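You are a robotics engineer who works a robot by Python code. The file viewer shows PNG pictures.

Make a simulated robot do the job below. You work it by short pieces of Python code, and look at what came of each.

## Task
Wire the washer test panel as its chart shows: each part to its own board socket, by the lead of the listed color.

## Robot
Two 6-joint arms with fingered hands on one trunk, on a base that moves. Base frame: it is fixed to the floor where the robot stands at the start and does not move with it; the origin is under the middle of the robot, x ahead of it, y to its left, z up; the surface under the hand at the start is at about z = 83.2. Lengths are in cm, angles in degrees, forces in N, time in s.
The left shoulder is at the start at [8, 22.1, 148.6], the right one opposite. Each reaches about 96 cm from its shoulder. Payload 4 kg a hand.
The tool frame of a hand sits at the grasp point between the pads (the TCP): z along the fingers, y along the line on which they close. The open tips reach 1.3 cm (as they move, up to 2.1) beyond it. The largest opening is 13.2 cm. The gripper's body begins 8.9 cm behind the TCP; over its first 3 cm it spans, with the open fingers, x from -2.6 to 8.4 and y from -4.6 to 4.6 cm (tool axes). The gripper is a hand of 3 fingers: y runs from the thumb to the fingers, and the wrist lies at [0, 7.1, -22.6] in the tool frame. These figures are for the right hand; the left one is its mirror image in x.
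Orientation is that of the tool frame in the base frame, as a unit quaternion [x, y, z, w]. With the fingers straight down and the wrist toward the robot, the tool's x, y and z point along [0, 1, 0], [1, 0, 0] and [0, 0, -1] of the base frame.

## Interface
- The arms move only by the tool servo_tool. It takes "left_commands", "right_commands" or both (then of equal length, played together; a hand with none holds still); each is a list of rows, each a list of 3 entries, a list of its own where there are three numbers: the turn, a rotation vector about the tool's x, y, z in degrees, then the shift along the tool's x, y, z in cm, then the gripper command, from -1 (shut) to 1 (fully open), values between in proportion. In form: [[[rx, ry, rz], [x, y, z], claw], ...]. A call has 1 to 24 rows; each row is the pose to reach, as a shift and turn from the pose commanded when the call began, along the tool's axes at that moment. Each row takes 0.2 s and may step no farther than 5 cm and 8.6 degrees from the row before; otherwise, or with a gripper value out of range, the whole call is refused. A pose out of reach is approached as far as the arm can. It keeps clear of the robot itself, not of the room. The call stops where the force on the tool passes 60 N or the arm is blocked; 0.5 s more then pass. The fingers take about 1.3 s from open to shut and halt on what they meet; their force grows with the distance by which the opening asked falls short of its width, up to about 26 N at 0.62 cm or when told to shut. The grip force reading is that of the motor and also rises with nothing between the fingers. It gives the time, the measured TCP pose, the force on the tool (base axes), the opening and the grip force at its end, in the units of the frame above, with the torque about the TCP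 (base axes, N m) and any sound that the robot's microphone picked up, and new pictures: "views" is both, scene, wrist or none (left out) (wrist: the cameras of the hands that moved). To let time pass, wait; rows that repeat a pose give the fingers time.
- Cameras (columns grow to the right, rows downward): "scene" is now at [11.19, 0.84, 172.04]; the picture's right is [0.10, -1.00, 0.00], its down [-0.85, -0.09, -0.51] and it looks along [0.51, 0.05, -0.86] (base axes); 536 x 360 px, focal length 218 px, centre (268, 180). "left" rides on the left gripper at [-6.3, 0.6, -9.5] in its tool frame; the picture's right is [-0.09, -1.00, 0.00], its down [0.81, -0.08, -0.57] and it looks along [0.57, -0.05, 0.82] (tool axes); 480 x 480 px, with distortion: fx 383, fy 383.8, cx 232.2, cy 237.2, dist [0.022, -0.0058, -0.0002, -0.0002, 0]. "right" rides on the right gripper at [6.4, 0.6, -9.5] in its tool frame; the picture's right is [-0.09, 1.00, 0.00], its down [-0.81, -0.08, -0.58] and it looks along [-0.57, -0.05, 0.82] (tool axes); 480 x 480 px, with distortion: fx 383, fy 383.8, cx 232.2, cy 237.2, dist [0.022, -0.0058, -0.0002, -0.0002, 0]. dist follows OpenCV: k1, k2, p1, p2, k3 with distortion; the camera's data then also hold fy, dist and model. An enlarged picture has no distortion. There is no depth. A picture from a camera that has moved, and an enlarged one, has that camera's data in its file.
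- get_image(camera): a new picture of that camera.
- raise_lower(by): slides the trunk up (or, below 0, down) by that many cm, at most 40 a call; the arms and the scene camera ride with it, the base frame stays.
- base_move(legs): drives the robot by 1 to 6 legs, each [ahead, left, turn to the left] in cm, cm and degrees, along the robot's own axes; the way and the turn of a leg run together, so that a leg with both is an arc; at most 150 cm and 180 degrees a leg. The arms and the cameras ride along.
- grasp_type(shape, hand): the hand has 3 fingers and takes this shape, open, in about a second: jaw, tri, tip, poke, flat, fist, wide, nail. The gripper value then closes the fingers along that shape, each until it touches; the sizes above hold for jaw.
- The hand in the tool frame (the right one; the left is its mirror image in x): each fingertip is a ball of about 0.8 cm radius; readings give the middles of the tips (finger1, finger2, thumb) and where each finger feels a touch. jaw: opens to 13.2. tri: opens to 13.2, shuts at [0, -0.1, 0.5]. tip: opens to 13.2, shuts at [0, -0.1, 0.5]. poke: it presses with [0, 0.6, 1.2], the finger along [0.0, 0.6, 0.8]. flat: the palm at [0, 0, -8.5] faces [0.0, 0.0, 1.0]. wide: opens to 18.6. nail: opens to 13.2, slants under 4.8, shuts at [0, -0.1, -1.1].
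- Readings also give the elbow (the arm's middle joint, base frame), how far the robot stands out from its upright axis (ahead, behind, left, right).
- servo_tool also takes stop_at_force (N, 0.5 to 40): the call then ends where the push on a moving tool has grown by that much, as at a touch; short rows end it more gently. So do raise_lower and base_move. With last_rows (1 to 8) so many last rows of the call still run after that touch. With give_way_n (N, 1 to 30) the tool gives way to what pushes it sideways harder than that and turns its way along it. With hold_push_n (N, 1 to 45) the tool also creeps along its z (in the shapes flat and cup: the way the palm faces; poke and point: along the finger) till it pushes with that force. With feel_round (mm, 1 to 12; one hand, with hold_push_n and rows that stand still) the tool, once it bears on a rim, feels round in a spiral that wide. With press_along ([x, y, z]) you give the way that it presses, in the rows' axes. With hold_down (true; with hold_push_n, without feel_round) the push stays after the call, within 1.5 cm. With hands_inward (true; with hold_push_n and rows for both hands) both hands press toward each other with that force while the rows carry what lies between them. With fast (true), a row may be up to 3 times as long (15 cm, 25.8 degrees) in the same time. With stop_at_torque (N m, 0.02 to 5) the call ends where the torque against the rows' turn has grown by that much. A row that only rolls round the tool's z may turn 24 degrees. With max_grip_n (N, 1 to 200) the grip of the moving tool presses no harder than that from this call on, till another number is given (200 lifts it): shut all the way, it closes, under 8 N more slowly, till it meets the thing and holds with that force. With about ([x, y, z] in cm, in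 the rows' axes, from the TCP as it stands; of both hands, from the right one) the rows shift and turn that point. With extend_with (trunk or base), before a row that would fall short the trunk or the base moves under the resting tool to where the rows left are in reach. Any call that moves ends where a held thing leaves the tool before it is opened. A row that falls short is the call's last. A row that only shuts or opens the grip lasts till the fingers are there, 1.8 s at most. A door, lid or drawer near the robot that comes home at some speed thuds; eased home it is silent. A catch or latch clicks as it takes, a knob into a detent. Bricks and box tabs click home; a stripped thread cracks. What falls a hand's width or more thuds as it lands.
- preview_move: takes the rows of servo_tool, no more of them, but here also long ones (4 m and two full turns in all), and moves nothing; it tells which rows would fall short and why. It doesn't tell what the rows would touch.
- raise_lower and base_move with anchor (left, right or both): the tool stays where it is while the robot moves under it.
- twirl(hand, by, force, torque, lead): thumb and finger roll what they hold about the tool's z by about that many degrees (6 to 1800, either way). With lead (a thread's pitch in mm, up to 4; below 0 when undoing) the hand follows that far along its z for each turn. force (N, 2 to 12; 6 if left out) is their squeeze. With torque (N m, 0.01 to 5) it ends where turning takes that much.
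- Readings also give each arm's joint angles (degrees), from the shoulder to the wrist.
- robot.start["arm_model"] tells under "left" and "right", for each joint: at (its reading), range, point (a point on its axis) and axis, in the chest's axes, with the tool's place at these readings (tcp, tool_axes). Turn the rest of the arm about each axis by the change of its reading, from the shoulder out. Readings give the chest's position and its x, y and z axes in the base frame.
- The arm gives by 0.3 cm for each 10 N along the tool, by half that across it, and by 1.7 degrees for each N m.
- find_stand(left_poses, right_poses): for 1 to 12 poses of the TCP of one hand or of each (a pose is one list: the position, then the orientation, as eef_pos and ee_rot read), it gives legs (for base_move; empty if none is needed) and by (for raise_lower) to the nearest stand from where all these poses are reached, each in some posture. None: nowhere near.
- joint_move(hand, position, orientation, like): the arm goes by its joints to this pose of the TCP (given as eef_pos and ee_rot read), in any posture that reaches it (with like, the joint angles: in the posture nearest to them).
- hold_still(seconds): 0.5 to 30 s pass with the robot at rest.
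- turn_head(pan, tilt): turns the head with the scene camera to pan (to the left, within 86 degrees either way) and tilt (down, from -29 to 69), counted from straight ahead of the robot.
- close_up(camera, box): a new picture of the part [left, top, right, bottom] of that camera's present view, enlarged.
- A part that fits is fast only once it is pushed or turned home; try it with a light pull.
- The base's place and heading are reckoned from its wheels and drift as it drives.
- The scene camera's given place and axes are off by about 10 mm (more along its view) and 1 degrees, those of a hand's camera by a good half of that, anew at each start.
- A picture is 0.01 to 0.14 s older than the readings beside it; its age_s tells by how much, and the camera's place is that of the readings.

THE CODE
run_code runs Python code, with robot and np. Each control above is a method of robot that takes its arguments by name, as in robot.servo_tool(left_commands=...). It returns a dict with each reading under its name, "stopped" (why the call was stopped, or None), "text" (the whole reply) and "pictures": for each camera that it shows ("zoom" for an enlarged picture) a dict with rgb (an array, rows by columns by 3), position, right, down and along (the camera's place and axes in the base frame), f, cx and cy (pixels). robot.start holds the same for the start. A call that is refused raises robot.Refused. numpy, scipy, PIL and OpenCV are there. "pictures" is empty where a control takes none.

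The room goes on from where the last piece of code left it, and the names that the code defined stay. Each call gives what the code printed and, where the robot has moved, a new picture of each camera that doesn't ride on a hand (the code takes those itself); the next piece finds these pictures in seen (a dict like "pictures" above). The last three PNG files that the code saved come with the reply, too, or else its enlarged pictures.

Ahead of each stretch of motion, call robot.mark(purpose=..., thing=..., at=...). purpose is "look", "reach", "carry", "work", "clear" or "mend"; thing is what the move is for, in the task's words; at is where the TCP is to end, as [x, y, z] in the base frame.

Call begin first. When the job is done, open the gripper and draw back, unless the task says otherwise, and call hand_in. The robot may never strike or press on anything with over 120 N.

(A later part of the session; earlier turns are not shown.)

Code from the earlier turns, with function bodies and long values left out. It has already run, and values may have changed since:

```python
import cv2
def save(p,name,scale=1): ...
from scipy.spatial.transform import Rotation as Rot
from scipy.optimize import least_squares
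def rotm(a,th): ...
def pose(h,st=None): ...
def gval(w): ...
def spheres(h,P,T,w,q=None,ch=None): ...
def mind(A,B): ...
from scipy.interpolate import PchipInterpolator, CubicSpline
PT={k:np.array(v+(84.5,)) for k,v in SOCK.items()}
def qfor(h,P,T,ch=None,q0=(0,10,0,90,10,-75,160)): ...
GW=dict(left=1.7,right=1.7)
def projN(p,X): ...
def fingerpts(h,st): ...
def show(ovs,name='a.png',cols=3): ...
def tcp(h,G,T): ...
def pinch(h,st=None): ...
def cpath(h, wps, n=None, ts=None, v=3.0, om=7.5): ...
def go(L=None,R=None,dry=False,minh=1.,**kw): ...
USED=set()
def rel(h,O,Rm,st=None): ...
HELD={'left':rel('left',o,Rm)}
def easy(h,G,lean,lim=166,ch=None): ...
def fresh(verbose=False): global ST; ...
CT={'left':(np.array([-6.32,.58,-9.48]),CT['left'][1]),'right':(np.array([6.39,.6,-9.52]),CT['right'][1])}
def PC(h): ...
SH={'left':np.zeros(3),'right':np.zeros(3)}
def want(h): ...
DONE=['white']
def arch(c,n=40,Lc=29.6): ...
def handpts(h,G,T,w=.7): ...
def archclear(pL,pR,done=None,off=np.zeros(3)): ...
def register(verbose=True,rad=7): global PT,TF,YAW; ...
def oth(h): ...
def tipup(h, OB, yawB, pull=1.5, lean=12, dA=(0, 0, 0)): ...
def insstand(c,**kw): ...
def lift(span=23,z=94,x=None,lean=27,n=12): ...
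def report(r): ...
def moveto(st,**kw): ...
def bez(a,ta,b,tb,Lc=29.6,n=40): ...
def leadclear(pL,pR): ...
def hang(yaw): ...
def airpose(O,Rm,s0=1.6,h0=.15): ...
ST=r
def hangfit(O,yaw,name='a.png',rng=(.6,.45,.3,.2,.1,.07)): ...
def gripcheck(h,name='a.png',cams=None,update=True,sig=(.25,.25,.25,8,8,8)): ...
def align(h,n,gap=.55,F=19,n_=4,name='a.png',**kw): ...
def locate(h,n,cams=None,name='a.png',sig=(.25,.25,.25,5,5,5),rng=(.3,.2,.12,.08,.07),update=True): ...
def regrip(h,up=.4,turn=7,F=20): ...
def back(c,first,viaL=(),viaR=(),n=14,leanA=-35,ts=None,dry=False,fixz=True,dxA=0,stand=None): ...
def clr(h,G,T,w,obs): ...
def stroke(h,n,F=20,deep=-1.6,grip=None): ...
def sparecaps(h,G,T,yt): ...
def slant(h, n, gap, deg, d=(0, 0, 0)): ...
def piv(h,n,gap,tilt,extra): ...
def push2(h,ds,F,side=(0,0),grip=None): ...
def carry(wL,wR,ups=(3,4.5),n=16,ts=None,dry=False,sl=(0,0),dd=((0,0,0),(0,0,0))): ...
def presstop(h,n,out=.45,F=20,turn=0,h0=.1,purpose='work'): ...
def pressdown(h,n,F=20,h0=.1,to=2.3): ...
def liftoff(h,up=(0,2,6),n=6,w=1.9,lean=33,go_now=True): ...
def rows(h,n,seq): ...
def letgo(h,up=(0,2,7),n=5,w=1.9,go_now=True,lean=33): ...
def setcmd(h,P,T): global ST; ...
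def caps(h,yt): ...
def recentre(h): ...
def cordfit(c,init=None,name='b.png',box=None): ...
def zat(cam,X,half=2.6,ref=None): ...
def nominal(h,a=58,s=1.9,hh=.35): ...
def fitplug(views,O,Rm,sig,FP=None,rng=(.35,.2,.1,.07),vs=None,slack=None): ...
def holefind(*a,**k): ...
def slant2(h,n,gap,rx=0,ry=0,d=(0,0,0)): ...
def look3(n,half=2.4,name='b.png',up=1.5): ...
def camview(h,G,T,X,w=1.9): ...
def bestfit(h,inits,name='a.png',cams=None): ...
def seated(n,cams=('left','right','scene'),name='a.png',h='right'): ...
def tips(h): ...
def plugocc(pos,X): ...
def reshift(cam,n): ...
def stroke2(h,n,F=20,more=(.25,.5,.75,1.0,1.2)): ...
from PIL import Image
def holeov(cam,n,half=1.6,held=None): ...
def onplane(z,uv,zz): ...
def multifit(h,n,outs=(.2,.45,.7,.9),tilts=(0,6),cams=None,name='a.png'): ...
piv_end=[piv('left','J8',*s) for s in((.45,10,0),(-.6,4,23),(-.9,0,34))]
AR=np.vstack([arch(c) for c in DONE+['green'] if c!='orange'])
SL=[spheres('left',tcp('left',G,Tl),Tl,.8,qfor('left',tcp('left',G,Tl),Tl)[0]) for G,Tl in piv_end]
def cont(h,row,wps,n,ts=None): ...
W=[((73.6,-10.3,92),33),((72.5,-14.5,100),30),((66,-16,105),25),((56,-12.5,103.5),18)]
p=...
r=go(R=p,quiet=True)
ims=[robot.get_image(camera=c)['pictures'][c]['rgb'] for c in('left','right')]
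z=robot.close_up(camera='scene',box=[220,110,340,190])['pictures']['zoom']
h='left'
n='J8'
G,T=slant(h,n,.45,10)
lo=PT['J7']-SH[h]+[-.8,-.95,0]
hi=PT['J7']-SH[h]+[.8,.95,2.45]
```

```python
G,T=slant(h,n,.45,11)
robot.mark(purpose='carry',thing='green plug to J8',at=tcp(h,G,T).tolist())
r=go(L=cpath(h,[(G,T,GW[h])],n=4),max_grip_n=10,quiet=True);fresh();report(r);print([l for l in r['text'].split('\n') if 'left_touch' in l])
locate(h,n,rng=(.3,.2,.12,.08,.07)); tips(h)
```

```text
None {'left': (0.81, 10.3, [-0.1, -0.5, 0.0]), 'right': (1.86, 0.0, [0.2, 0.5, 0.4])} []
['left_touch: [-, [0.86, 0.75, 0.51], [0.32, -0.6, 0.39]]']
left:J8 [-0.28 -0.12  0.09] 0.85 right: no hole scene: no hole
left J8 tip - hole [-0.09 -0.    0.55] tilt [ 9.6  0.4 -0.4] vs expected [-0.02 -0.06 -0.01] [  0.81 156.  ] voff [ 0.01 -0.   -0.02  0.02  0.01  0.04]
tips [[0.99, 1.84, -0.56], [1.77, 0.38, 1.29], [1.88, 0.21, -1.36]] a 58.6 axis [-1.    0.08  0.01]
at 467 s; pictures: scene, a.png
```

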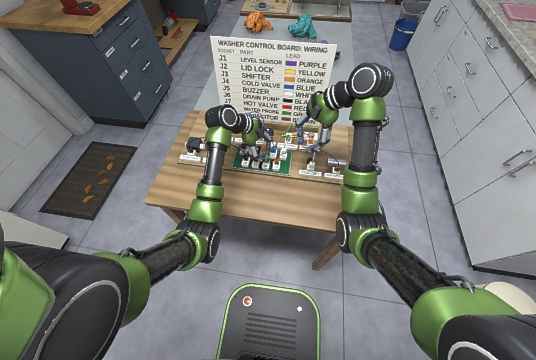

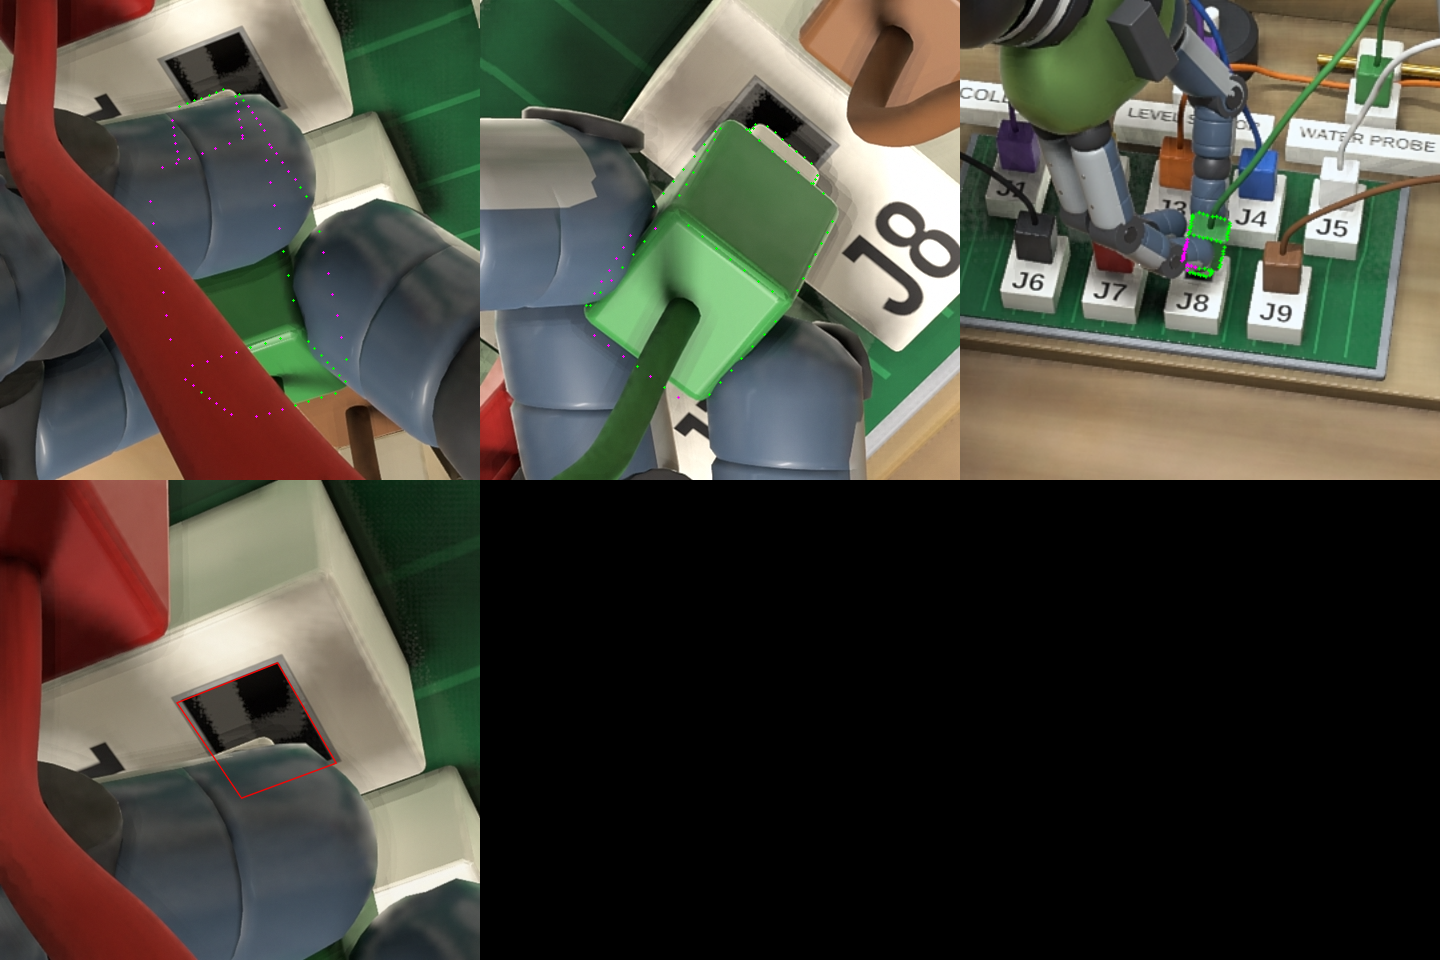

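```python
robot.mark(purpose='work',thing='green plug into J8',at=tcp(h,*piv(h,n,-.9,0,34)).tolist())
r=go(L=rows(h,n,[(.25,11,0),(0,11,0),(-.2,12,0),(-.4,13,0)]),stop_at_force=7,quiet=True);fresh();report(r);print([l for l in r['text'].split('\n') if 'left_touch' in l])
locate(h,n,rng=(.3,.2,.12,.08,.07)); tips(h)
```

```text
None {'left': (0.82, 9.5, [-0.4, 0.3, 5.0]), 'right': (1.86, 0.0, [-0.6, 0.3, 0.4])} []
['left_touch: [[-0.7, 0.2, 1.09], [0.91, 0.76, 0.48], [0.33, -0.46, 0.34]]']
left: no hole right: no hole scene: no hole
left J8 tip - hole [ 0.07  0.03 -0.13] tilt [11.7 -1.6  0.6] vs expected [ 0.17 -0.09  0.17] [  0.71 163.  ] voff [-0.2  -0.1  -0.01  0.    0.01  0.01]
tips [[0.86, 1.95, -0.34], [1.69, 0.39, 1.55], [1.54, 0.33, -1.12]] a 59.5 axis [-1.    0.07  0.  ]
at 468 s; pictures: scene, a.png
```

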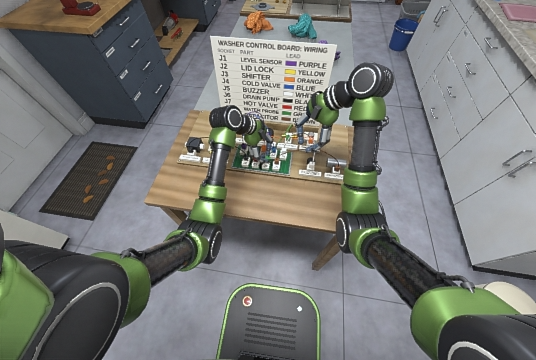

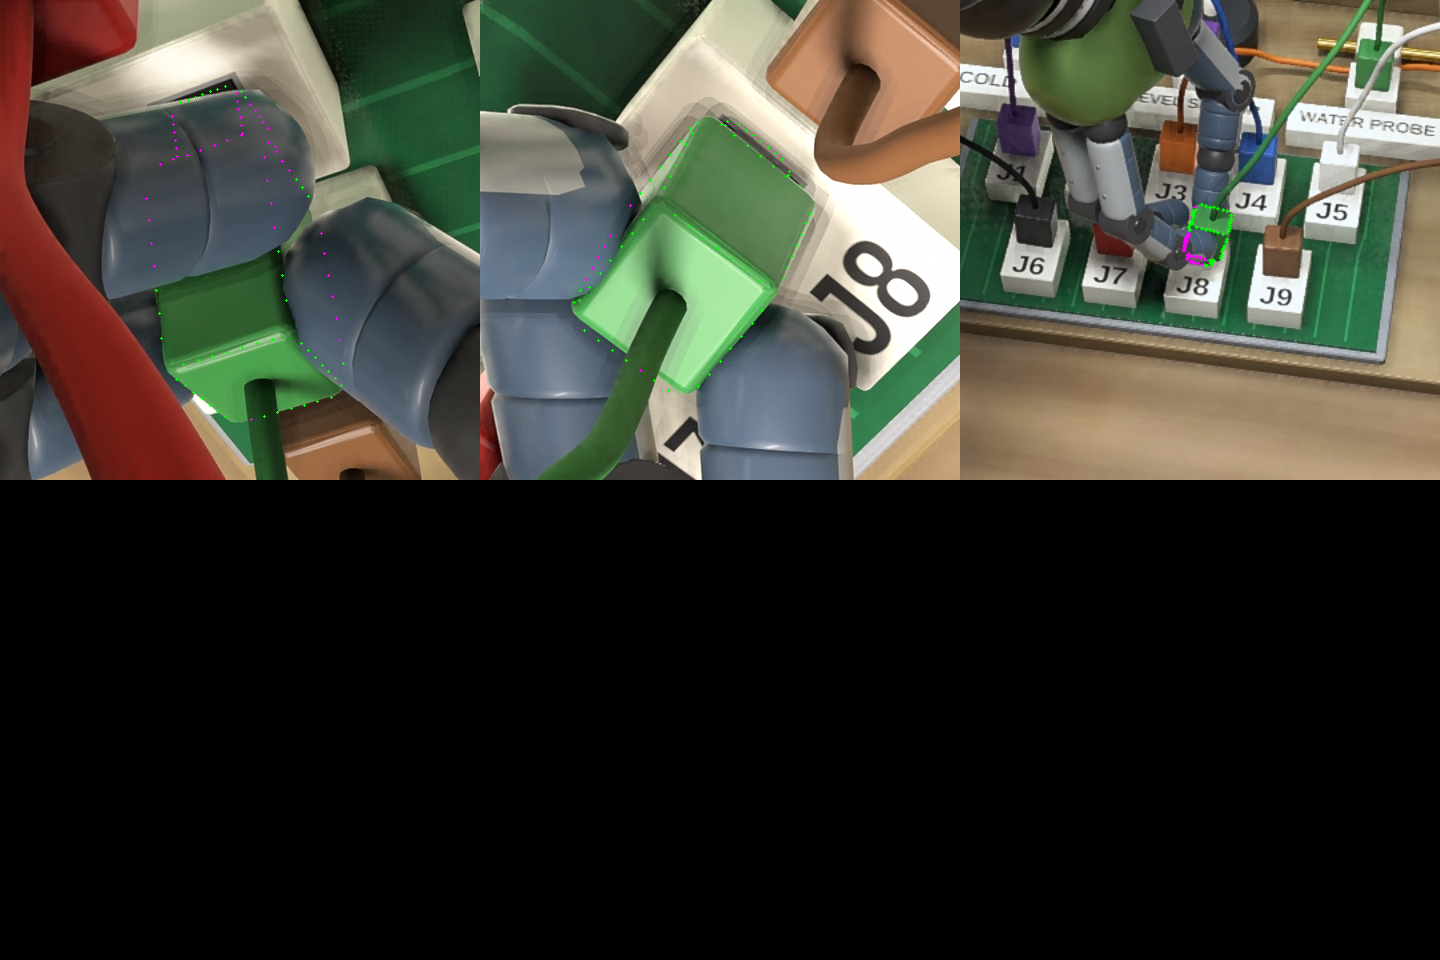

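```python
p=rows(h,n,[(-.3,12,6),(-.4,8,14),(-.5,4,23),(-.6,0,31),(-.75,0,34)])
print([ (x[0]+x[1]@PC(h)-pinch(h)).round(2) for x in p])
r=go(L=p,stop_at_force=12,max_grip_n=17,quiet=True);fresh();report(r);print([l for l in r['text'].split('\n') if 'left_touch' in l])
multifit(h,n,outs=(.1,.35,.6),tilts=(0,-6),cams=('left','right','scene'))
```

```text
[array([-0.  , -0.04, -0.17]), array([-0.  ,  0.14, -0.26]), array([-0.  ,  0.31, -0.36]), array([-0.  ,  0.49, -0.48]), array([-0.  ,  0.49, -0.63])]
None {'left': (0.79, 16.7, [-0.9, -3.8, 8.1]), 'right': (1.86, 0.1, [-0.6, 0.3, 0.7])} []
['left_touch: [-, [0.93, 0.96, 0.47], [0.21, -0.14, 0.2]]']
98 [  0.7 140. ] init 0.6 -6 tip-hole [-0.03  0.2  -0.34] tilt [10.5 -3.   1.7]
89 [  0.66 135.  ] init 0.6 0 tip-hole [-0.03  0.1  -0.3 ] tilt [ 6.7 -2.7  1.6]
83 [  0.7 118. ] init 0.1 -6 tip-hole [ 0.02  0.1  -1.  ] tilt [ 8.6 -1.6 -2.1]
81 [  0.62 130.  ] init 0.35 -6 tip-hole [-0.07  0.   -0.39] tilt [ 6.3 -0.9 -0.4]
tips [[1.46, 1.67, -1.21], [1.58, 0.33, 1.24], [1.57, 0.28, -1.19]] a 78.2 axis [-1.    0.06  0.05]
at 470 s; pictures: scene, a.png
```

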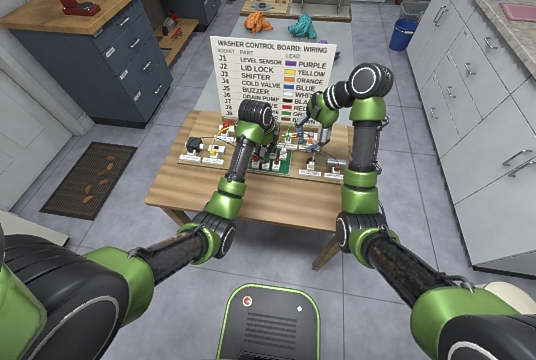

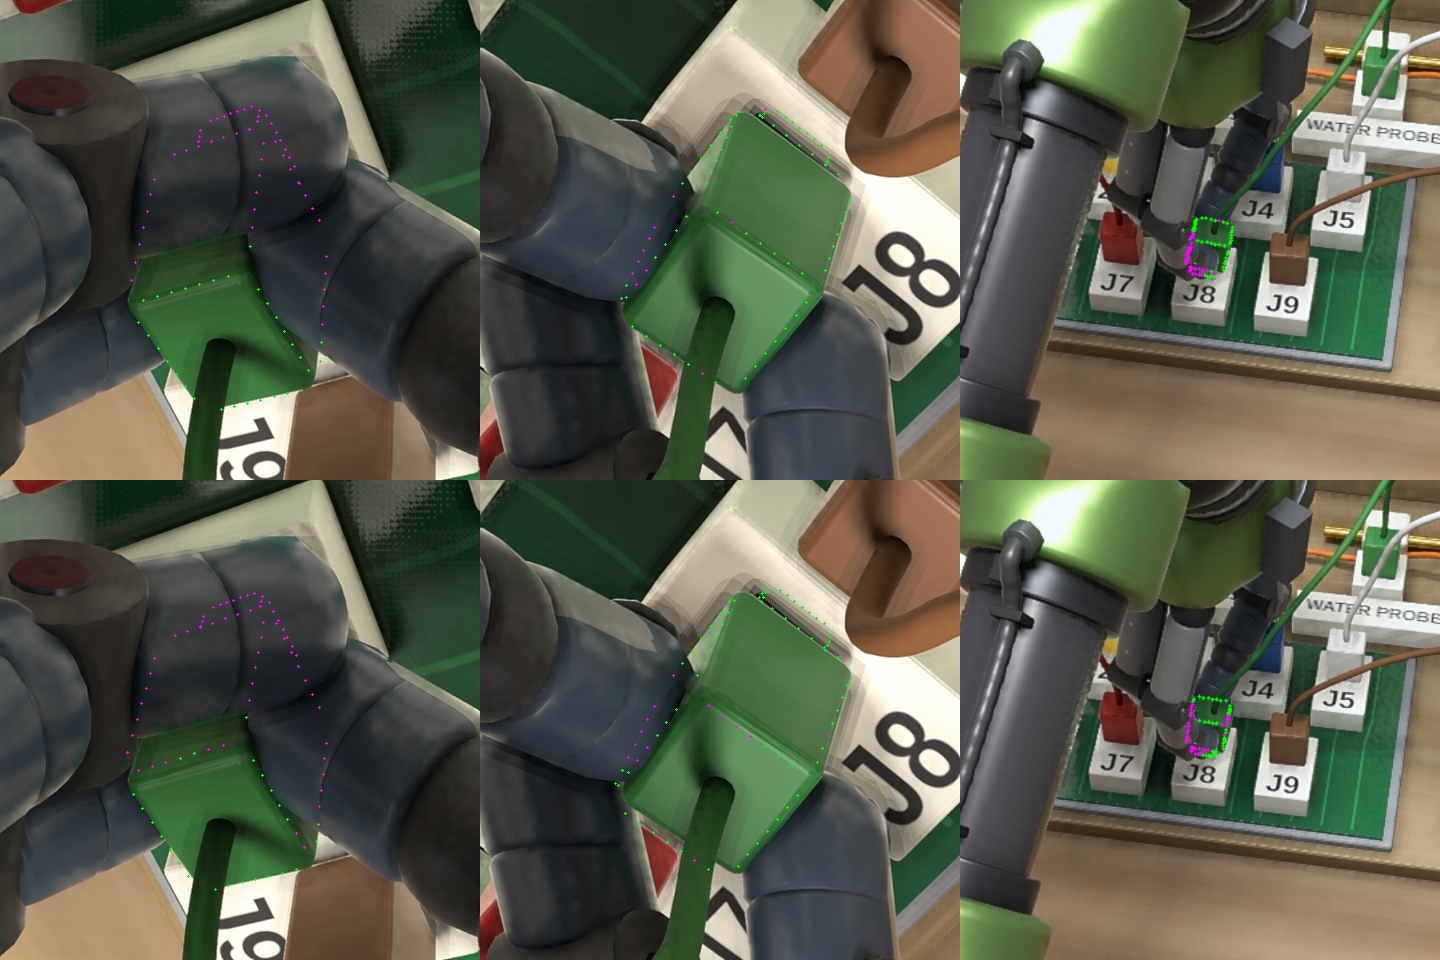

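```python
P,T=pose(h);g=pinch(h);p=[]
for dy,dz,a in((.15,-.04,-1.5),(.3,-.1,-3),(.42,-.2,-4),(.47,-.35,-4)):
    Ti=rotm([1,0,0],np.radians(a))@T;p.append((tcp(h,g+[.02,dy,dz],Ti),Ti,gval(GW[h])))
r=go(L=p,stop_at_force=9,max_grip_n=18,quiet=True);fresh();report(r);print([l for l in r['text'].split('\n') if 'left_touch' in l],pinch(h)-g)
multifit(h,n,outs=(.1,.3,.5),tilts=(0,-6),cams=('left','right','scene'))
```

```text
None {'left': (0.84, 18.1, [0.8, -1.3, 8.8]), 'right': (1.86, 0.1, [0.8, 0.2, -0.3])} []
['left_touch: [-, [0.96, 0.91, 0.53], [0.2, -0.27, 0.22]]'] [ 0.02  0.59 -0.26]
81 [  0.66 122.  ] init 0.5 -6 tip-hole [-0.08  0.32 -0.41] tilt [11.  -1.9  1.3]
76 [  0.63 121.  ] init 0.5 0 tip-hole [ 0.08 -0.02 -0.41] tilt [-3.6 -5.3  2.1]
72 [  0.58 125.  ] init 0.3 0 tip-hole [-0.02  0.11 -0.66] tilt [-1.5 -1.3 -4.2]
71 [  0.6 119. ] init 0.1 -6 tip-hole [ 0.   -0.2  -0.65] tilt [ 2.7 -1.8 -0.2]
tips [[1.09, 2.12, -1.2], [1.26, 0.76, 1.24], [1.31, 0.74, -1.19]] a 76.1 axis [-1.    0.07  0.05]
at 471 s; pictures: scene, a.png
```

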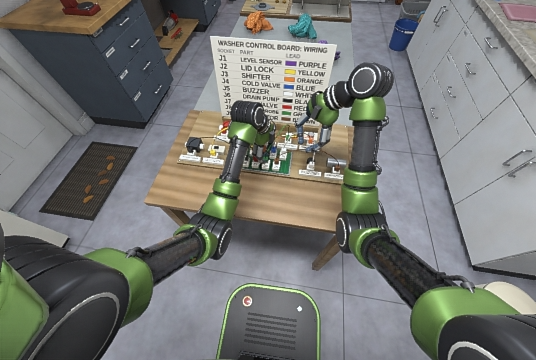

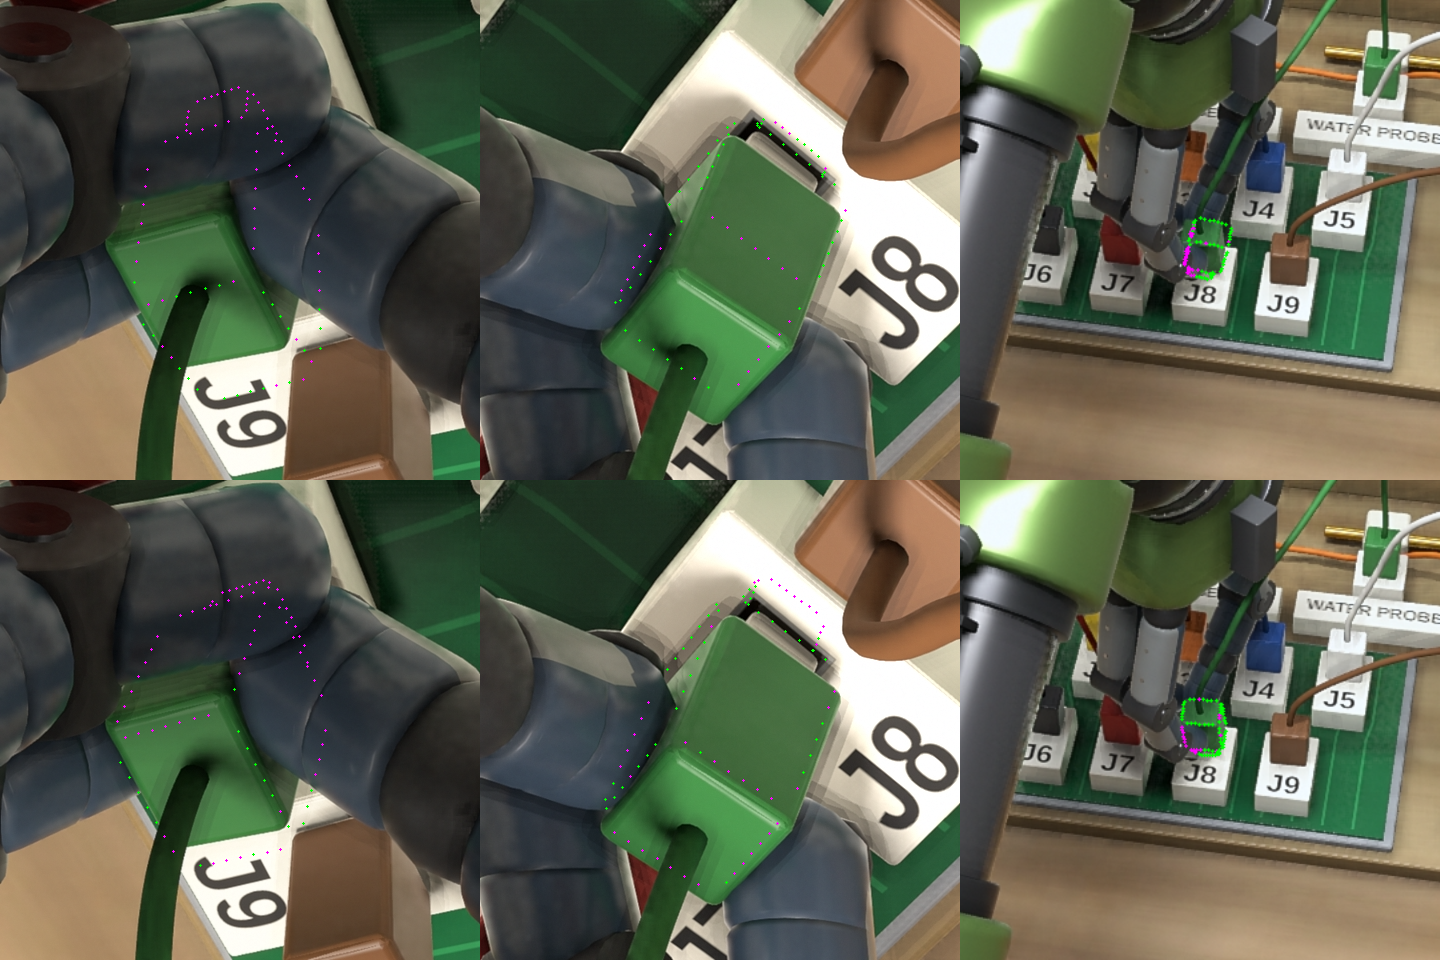

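```python
multifit(h,n,outs=(.3,.5,.7,.9),tilts=(-2,3,8),cams=('right','scene'))
z=zat('right',PT[n]-SH['right']+[0,0,.8],half=2.0);save(z,'b.png',2)
```

```text
78 [  0.68 114.  ] init 0.9 -2 tip-hole [-0.04  0.09  0.08] tilt [ 6.5 -3.1  0.9]
77 [  0.73 106.  ] init 0.3 3 tip-hole [ 0.01  0.01 -0.57] tilt [-4.  -2.9 -3.9]
77 [  0.72 107.  ] init 0.7 -2 tip-hole [-0.04  0.11  0.05] tilt [ 6.2 -2.5 -1.1]
72 [  0.64 113.  ] init 0.7 8 tip-hole [-0.08 -0.   -0.1 ] tilt [-3.4  0.9  2.8]
tips [[0.7, 2.13, -1.18], [0.83, 0.75, 1.26], [0.81, 0.73, -1.18]] a 78.2 axis [-1.    0.07  0.05]
at 471 s; pictures: a.png, b.png
```

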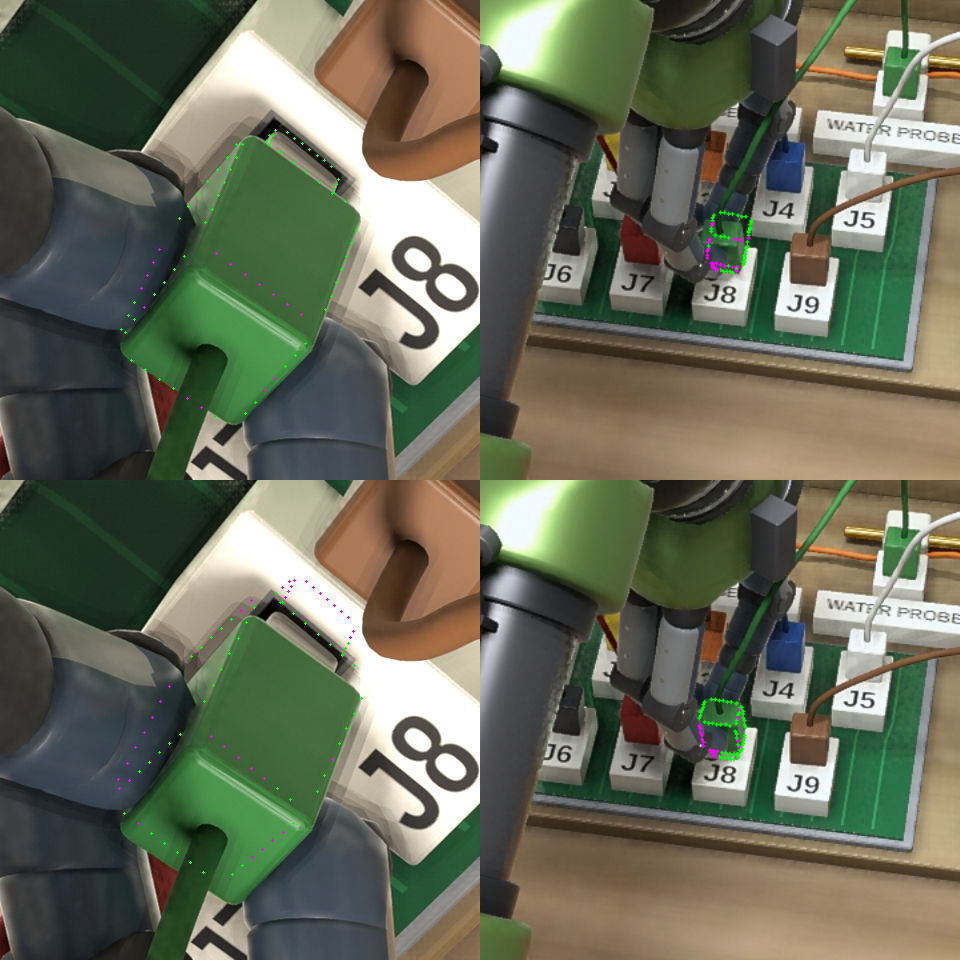

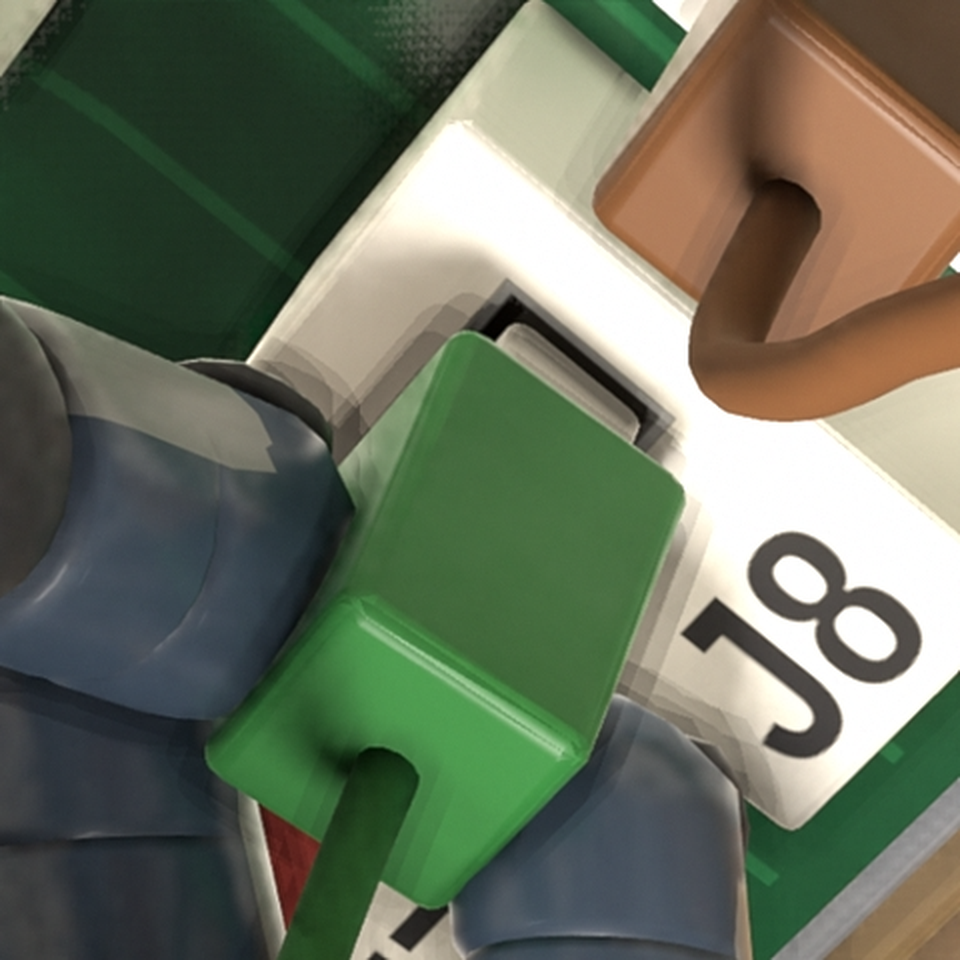

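```python
zz=dict(z);zz['position']=z['position']+SH['right']
# world-aligned plug coords (x far, y left, z up), origin at shoulder
hx,hy,Lb=.66,.87,2.32
M=np.array([[hx,-hy,0],[-hx,-hy,0],[hx,-hy,Lb],[-hx,-hy,Lb],[hx,hy,Lb],[-hx,hy,Lb],[.38,-.575,-.9],[-.38,-.575,-.9]])
U=(np.array([[455,328],[690,487],[357,597],[588,752],[203,757],[440,912],[514,317],[644,420]])-.5)/2
def f(x):
    Rr=Rot.from_rotvec(np.radians(x[3:])).as_matrix()@rotm([0,0,1],np.radians(YAW));return (projN(zz,PT[n]+x[:3]+M@Rr.T)-U).ravel()
for z0 in(.5,.9):
    s=least_squares(f,[0,0,z0,0,0,0]);Rr=Rot.from_rotvec(np.radians(s.x[3:])).as_matrix();print(s.x,'tip',s.x[:3]-.9*Rr[:,2],np.abs(s.fun).round(1))
ref=robot.get_image(camera='scene')['pictures']['scene'];zs=dict(zat('scene',PT[n]+[0,0,1.5],ref=ref));zs['position']=zs['position']+SH['scene']
FP=np.vstack([fingerpts(k,ST) for k in('left','right')])
o,R_,dm,q,ov=fitplug([zz,zs],PT[n]+s.x[:3],Rr@want(h),(.15,.15,.15,4,4,4),FP,rng=(.12,.08,.07));print(q,'tip-hole',o-.9*R_[:,0]-PT[n],'tilt',np.degrees(Rot.from_matrix(R_@want(h).T).as_rotvec()).round(1));show(ov,'a.png')
HELD[h]=rel(h,o-SH[h],R_);tips(h)
```

```text
[-0.19  1.06 -0.33  0.65 -4.99  0.4 ] tip [-0.11  1.07 -1.23] [4.2 5.1 5.6 4.8 0.8 4.6 0.1 3.1 1.4 5.9 3.9 1.9 3.6 1.9 0.9 8.3]
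[-0.19  1.06 -0.33  0.65 -4.99  0.4 ] tip [-0.11  1.07 -1.23] [4.2 5.1 5.6 4.8 0.8 4.6 0.1 3.1 1.4 5.9 3.9 1.9 3.6 1.9 0.9 8.3]
(0.6324786324786325, 117) tip-hole [-0.14  0.95 -1.22] tilt [-2.2 -4.5  3.6]
tips [[2.23, 0.89, -1.51], [2.22, -0.37, 1.0], [2.13, -0.5, -1.43]] a 78.2 axis [-1.    0.07  0.05]
at 471 s; pictures: a.png
```

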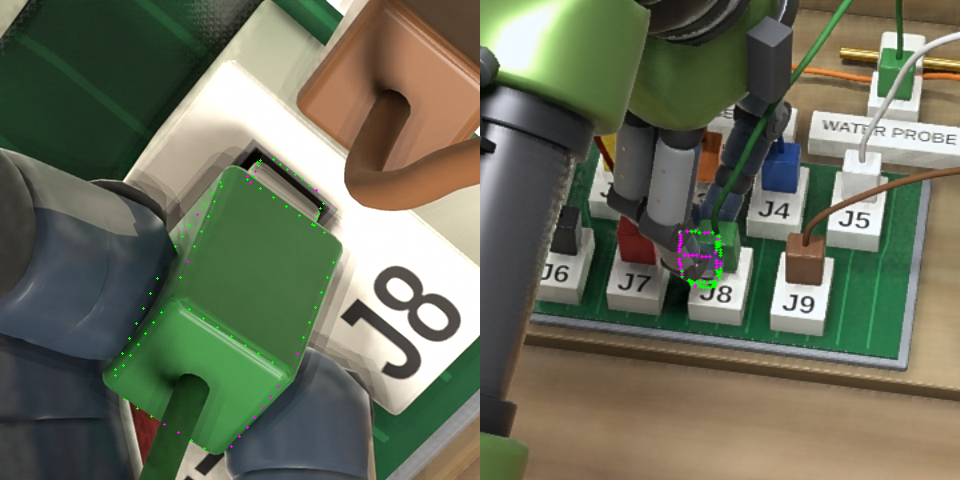

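```python
zs=dict(zat('scene',PT[n]+[0,0,1.5],ref=ref));zs['position']=zs['position']+SH['scene']
c=projN(zs,(PT[n]+[0,0,1.5])[None])[0].astype(int);x0,y0=c[0]-60,c[1]-60;print(x0,y0)
im=cv2.resize(np.asarray(zs['rgb']).astype('uint8')[y0:y0+120,x0:x0+120],None,fx=8,fy=8,interpolation=cv2.INTER_CUBIC)
im=(255*(im/255.)**.7).astype('uint8')
Rz=rotm([0,0,1],np.radians(YAW))
for out,col in((.9,(255,0,0)),):
    for zl in(out,out+Lb):
        pts=np.array([PT[n]+Rz@np.array([a*hx,b*hy,zl]) for a,b in((1,1),(1,-1),(-1,-1),(-1,1))]);uv=(projN(zs,pts)-[x0,y0]+.5)*8-.5
        cv2.polylines(im,[uv.round().astype(np.int32)],True,col,1)
Image.fromarray(im).save('c.png')
im=cv2.resize(np.asarray(zz['rgb']).astype('uint8'),None,fx=2,fy=2,interpolation=cv2.INTER_CUBIC)
for out,col in((.9,(255,0,0)),):
    for zl,ax,ay in((out,hx,hy),(out+Lb,hx,hy),(out-.9,.38,.575)):
        pts=np.array([PT[n]+Rz@np.array([a*ax,b*ay,zl]) for a,b in((1,1),(1,-1),(-1,-1),(-1,1))]);uv=(projN(zz,pts)+.5)*2-.5
        cv2.polylines(im,[uv.round().astype(np.int32)],True,col,1)
Image.fromarray(im).save('b.png')
```

```text
209 123
at 471 s; pictures: c.png, b.png
```

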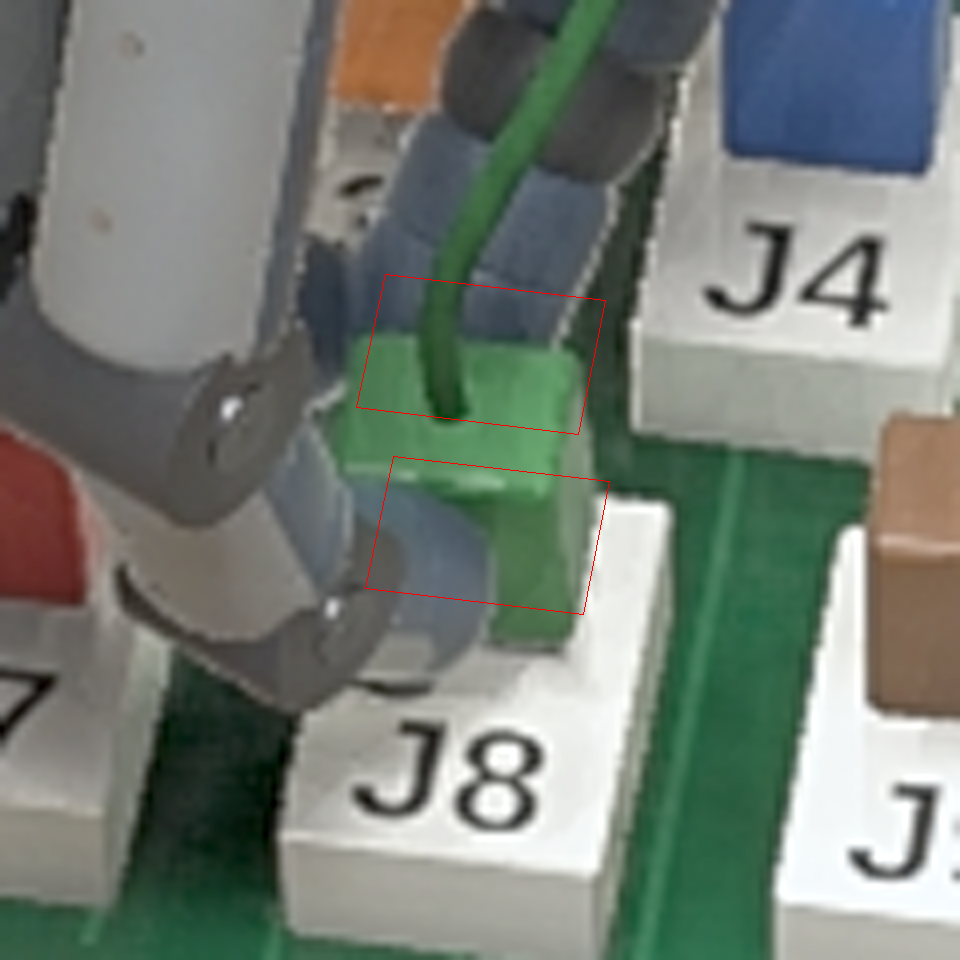

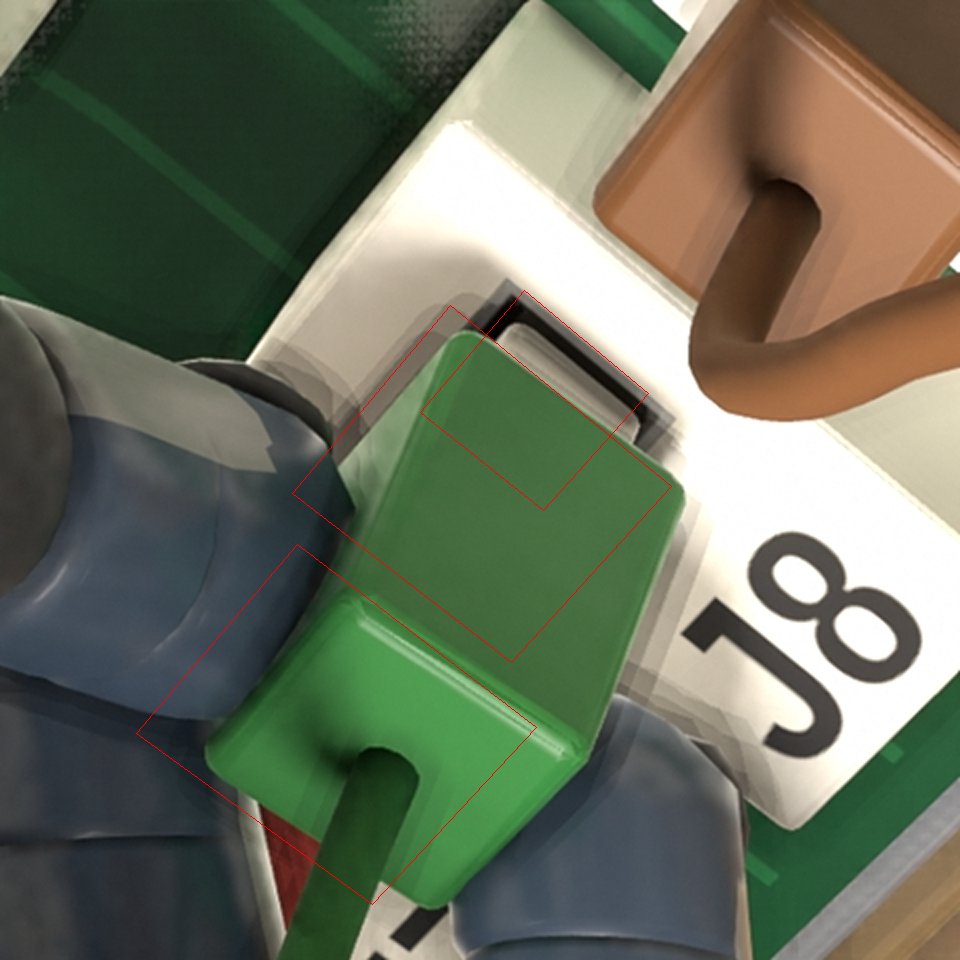

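```python
Rr=Rot.from_rotvec(np.radians([-1.5,-5.4,0])).as_matrix()
o,R_,dm,q,ov=fitplug([zz,zs],PT[n]+[-.1,.12,.63],Rr@want(h),(.1,.1,.1,3,3,4),FP,rng=(.1,.08,.07));print(q,'tip-hole',o-.9*R_[:,0]-PT[n],'tilt',np.degrees(Rot.from_matrix(R_@want(h).T).as_rotvec()).round(1));show(ov,'a.png')
HELD[h]=rel(h,o-SH[h],R_);tips(h);print(pinch(h)+SH[h]-PT[n],ST['left_fingertips'],ST['left_contact_force'])
```

```text
(0.6666666666666666, 141) tip-hole [ 0.01 -0.03 -0.27] tilt [-4.5 -5.8  2. ]
tips [[1.37, 1.85, -1.31], [1.37, 0.53, 1.16], [1.21, 0.46, -1.27]] a 76.3 axis [-1.    0.07  0.05]
[0.04 0.49 1.79] [[-1.21, 0.01, 0.09], [1.18, 1.4, 0.54], [0.0, -0.69, 0.14]] [0.8, -1.3, 8.8]
at 471 s; pictures: a.png
```

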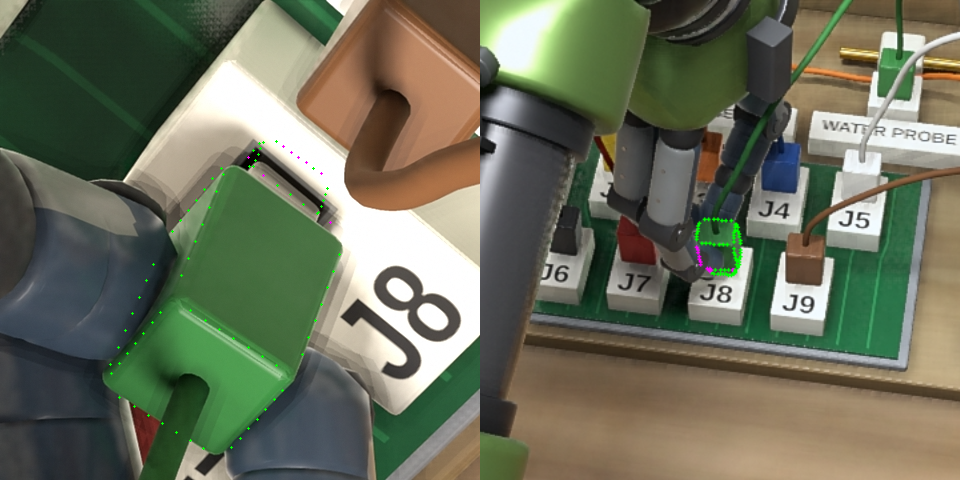

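```python
P,T=pose(h);g=pinch(h)
r=go(L=[(P+np.array(d),T,gval(GW[h])) for d in((.1,-.09,-.06),(.2,-.17,-.2),(.22,-.19,-.42),(.22,-.19,-.66),(.22,-.19,-.9))],stop_at_force=9,max_grip_n=20,quiet=True);fresh();report(r);print([l for l in r['text'].split('\n') if 'left_touch' in l],pinch(h)-g,pinch(h)+SH[h]-PT[n])
multifit(h,n,outs=(.05,.2,.4),tilts=(-3,3),cams=('right','scene'))
```

```text
None {'left': (0.79, 20.4, [-2.8, -1.7, 13.6]), 'right': (1.86, 0.0, [0.5, 0.6, -0.3])} ['heard: snap']
['left_touch: [[-1.82, 2.25, -0.7], [0.86, 1.09, 0.46], [0.09, -0.17, 0.08]]'] [ 0.25 -0.2  -0.56] [0.29 0.3  1.23]
100 [  0.74 136.  ] init 0.2 -3 tip-hole [-0.07 -0.13 -0.77] tilt [-4. -1.  4.]
100 [  0.77 130.  ] init 0.2 3 tip-hole [ 0.01 -0.1  -0.8 ] tilt [-4.  -2.6  1.3]
98 [  0.75 131.  ] init 0.4 -3 tip-hole [ 0.01 -0.13 -0.79] tilt [-4.2 -2.7  1.5]
95 [  0.7 136. ] init 0.05 3 tip-hole [-0.08 -0.12 -0.78] tilt [-4.  -0.9  4.1]
tips [[1.34, 1.73, -1.43], [1.21, 0.5, 1.11], [1.38, 0.35, -1.41]] a 80.6 axis [-1.    0.07  0.05]
at 473 s; pictures: scene, a.png
```

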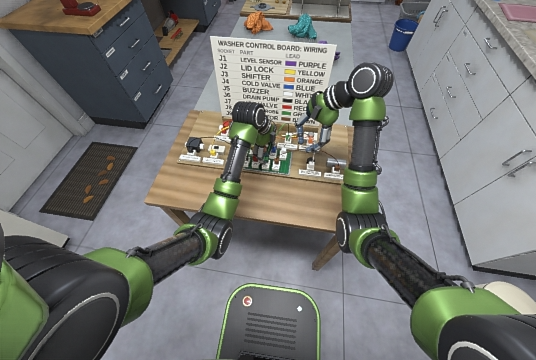

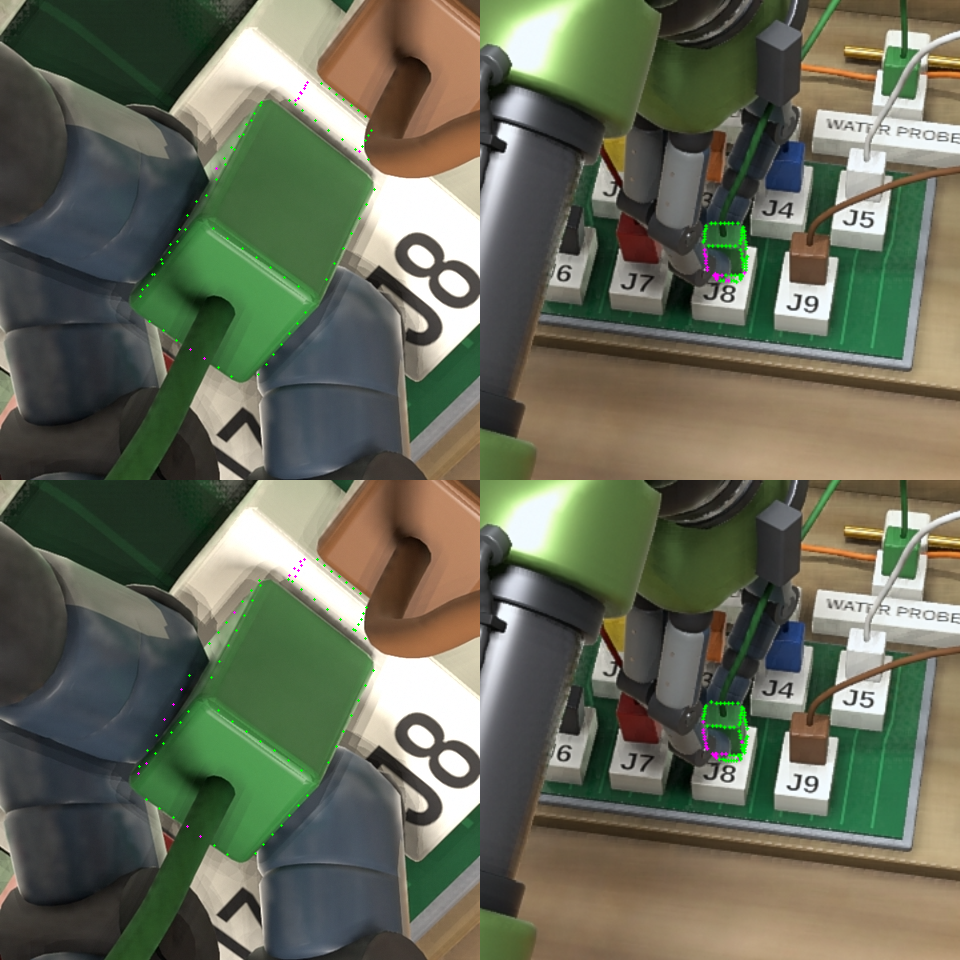

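```python
USED.add('J8')
p=letgo('left',up=(-.8,1.2,9.5),n=7,lean=8,go_now=False);go(L=p,dry=True)
letgo('left',up=(-.8,1.2,9.5),n=7,lean=8)
DONE.append('green')
ims=[robot.get_image(camera=c)['pictures'][c]['rgb'] for c in('left','right')]
Image.fromarray(np.hstack(ims)).save('b.png')
z=robot.close_up(camera='scene',box=[200,100,340,194])['pictures']['zoom'];save(z,'c.png',2)
```

```text
n=11 hands 8.0 chart 16.0 span 16.5-21.0 | left step [1.2 1.9] J4 93..103 J6>-97 J7<165 
n=11 hands 8.0 chart 16.0 span 16.5-21.0 | left step [1.2 1.9] J4 93..103 J6>-97 J7<165 
None {'left': (1.82, 0.1, [0.1, 0.5, 0.2]), 'right': (1.86, 0.0, [-0.3, 0.1, 0.4])} []
at 475 s; pictures: scene, b.png, c.png
```

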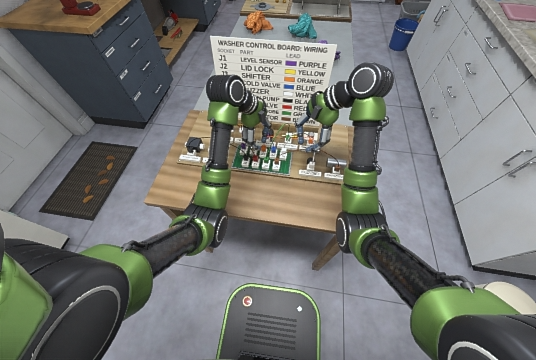

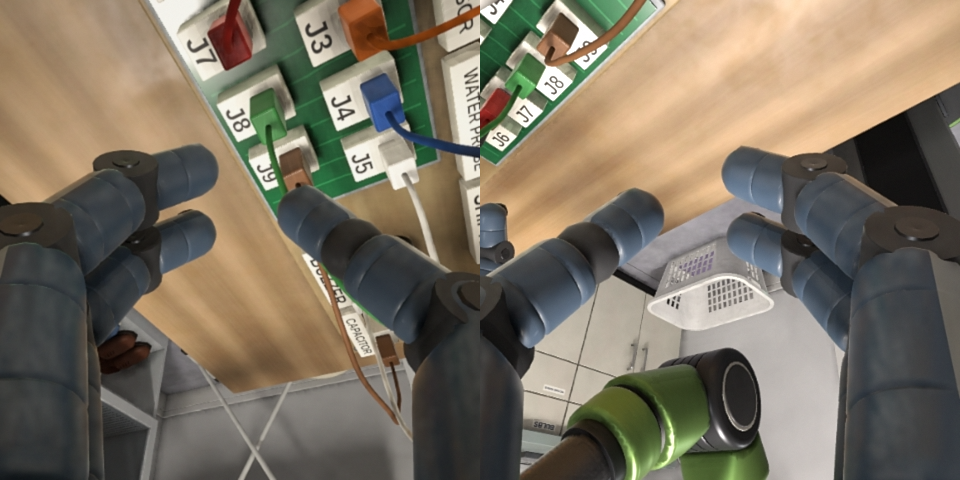

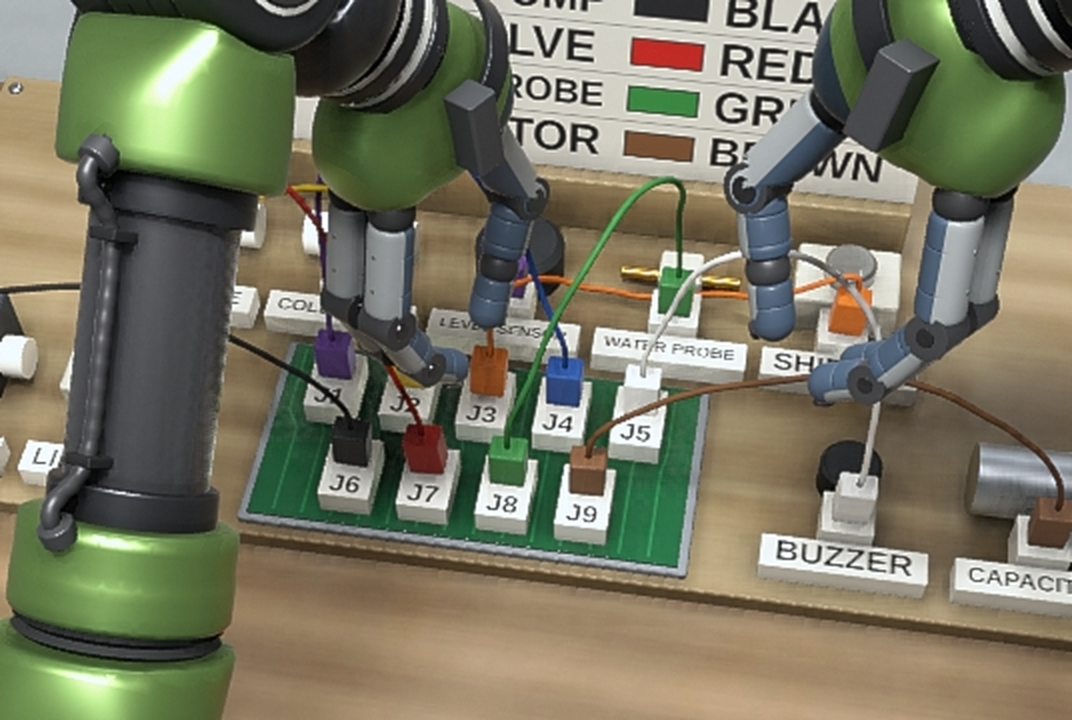

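```python
def tryT(h,e,l):
    for lean in (l,l-10,l-20):
        try: return easy(h,np.array(e,float),(1 if h=='left' else -1)*lean)
        except Exception: pass
for h,es in(('left',[(55,4,100),(50,12,101),(46,28,101),(46,32,98),(44,30,96)]),('right',[(53,-16,103),(50,-22,102),(46,-32,100),(44,-32,96)])):
    for e in es:
        t=tryT(h,e,10);print(h,e,None if t is None else (t[1],t[0][:,2]))
print(pinch('left'),pinch('right'))
```

```text
left (55, 4, 100) (np.int64(-12), array([-0.11, -0.15, -0.98]))
left (50, 12, 101) (np.int64(-8), array([-0.1 , -0.16, -0.98]))
left (46, 28, 101) (np.int64(0), array([-0.08, -0.17, -0.98]))
left (46, 32, 98) (np.int64(0), array([-0.08, -0.17, -0.98]))
left (44, 30, 96) (np.int64(0), array([-0.08, -0.17, -0.98]))
right (53, -16, 103) (np.int64(22), array([-0.14,  0.13, -0.98]))
right (50, -22, 102) (np.int64(18), array([-0.13,  0.14, -0.98]))
right (46, -32, 100) (np.int64(2), array([-0.08,  0.17, -0.98]))
right (44, -32, 96) (np.int64(0), array([-0.08,  0.17, -0.98]))
[60.56  1.83 96.34] [ 55.95 -12.35 102.73]
at 475 s; pictures: none, as the robot has not moved
```

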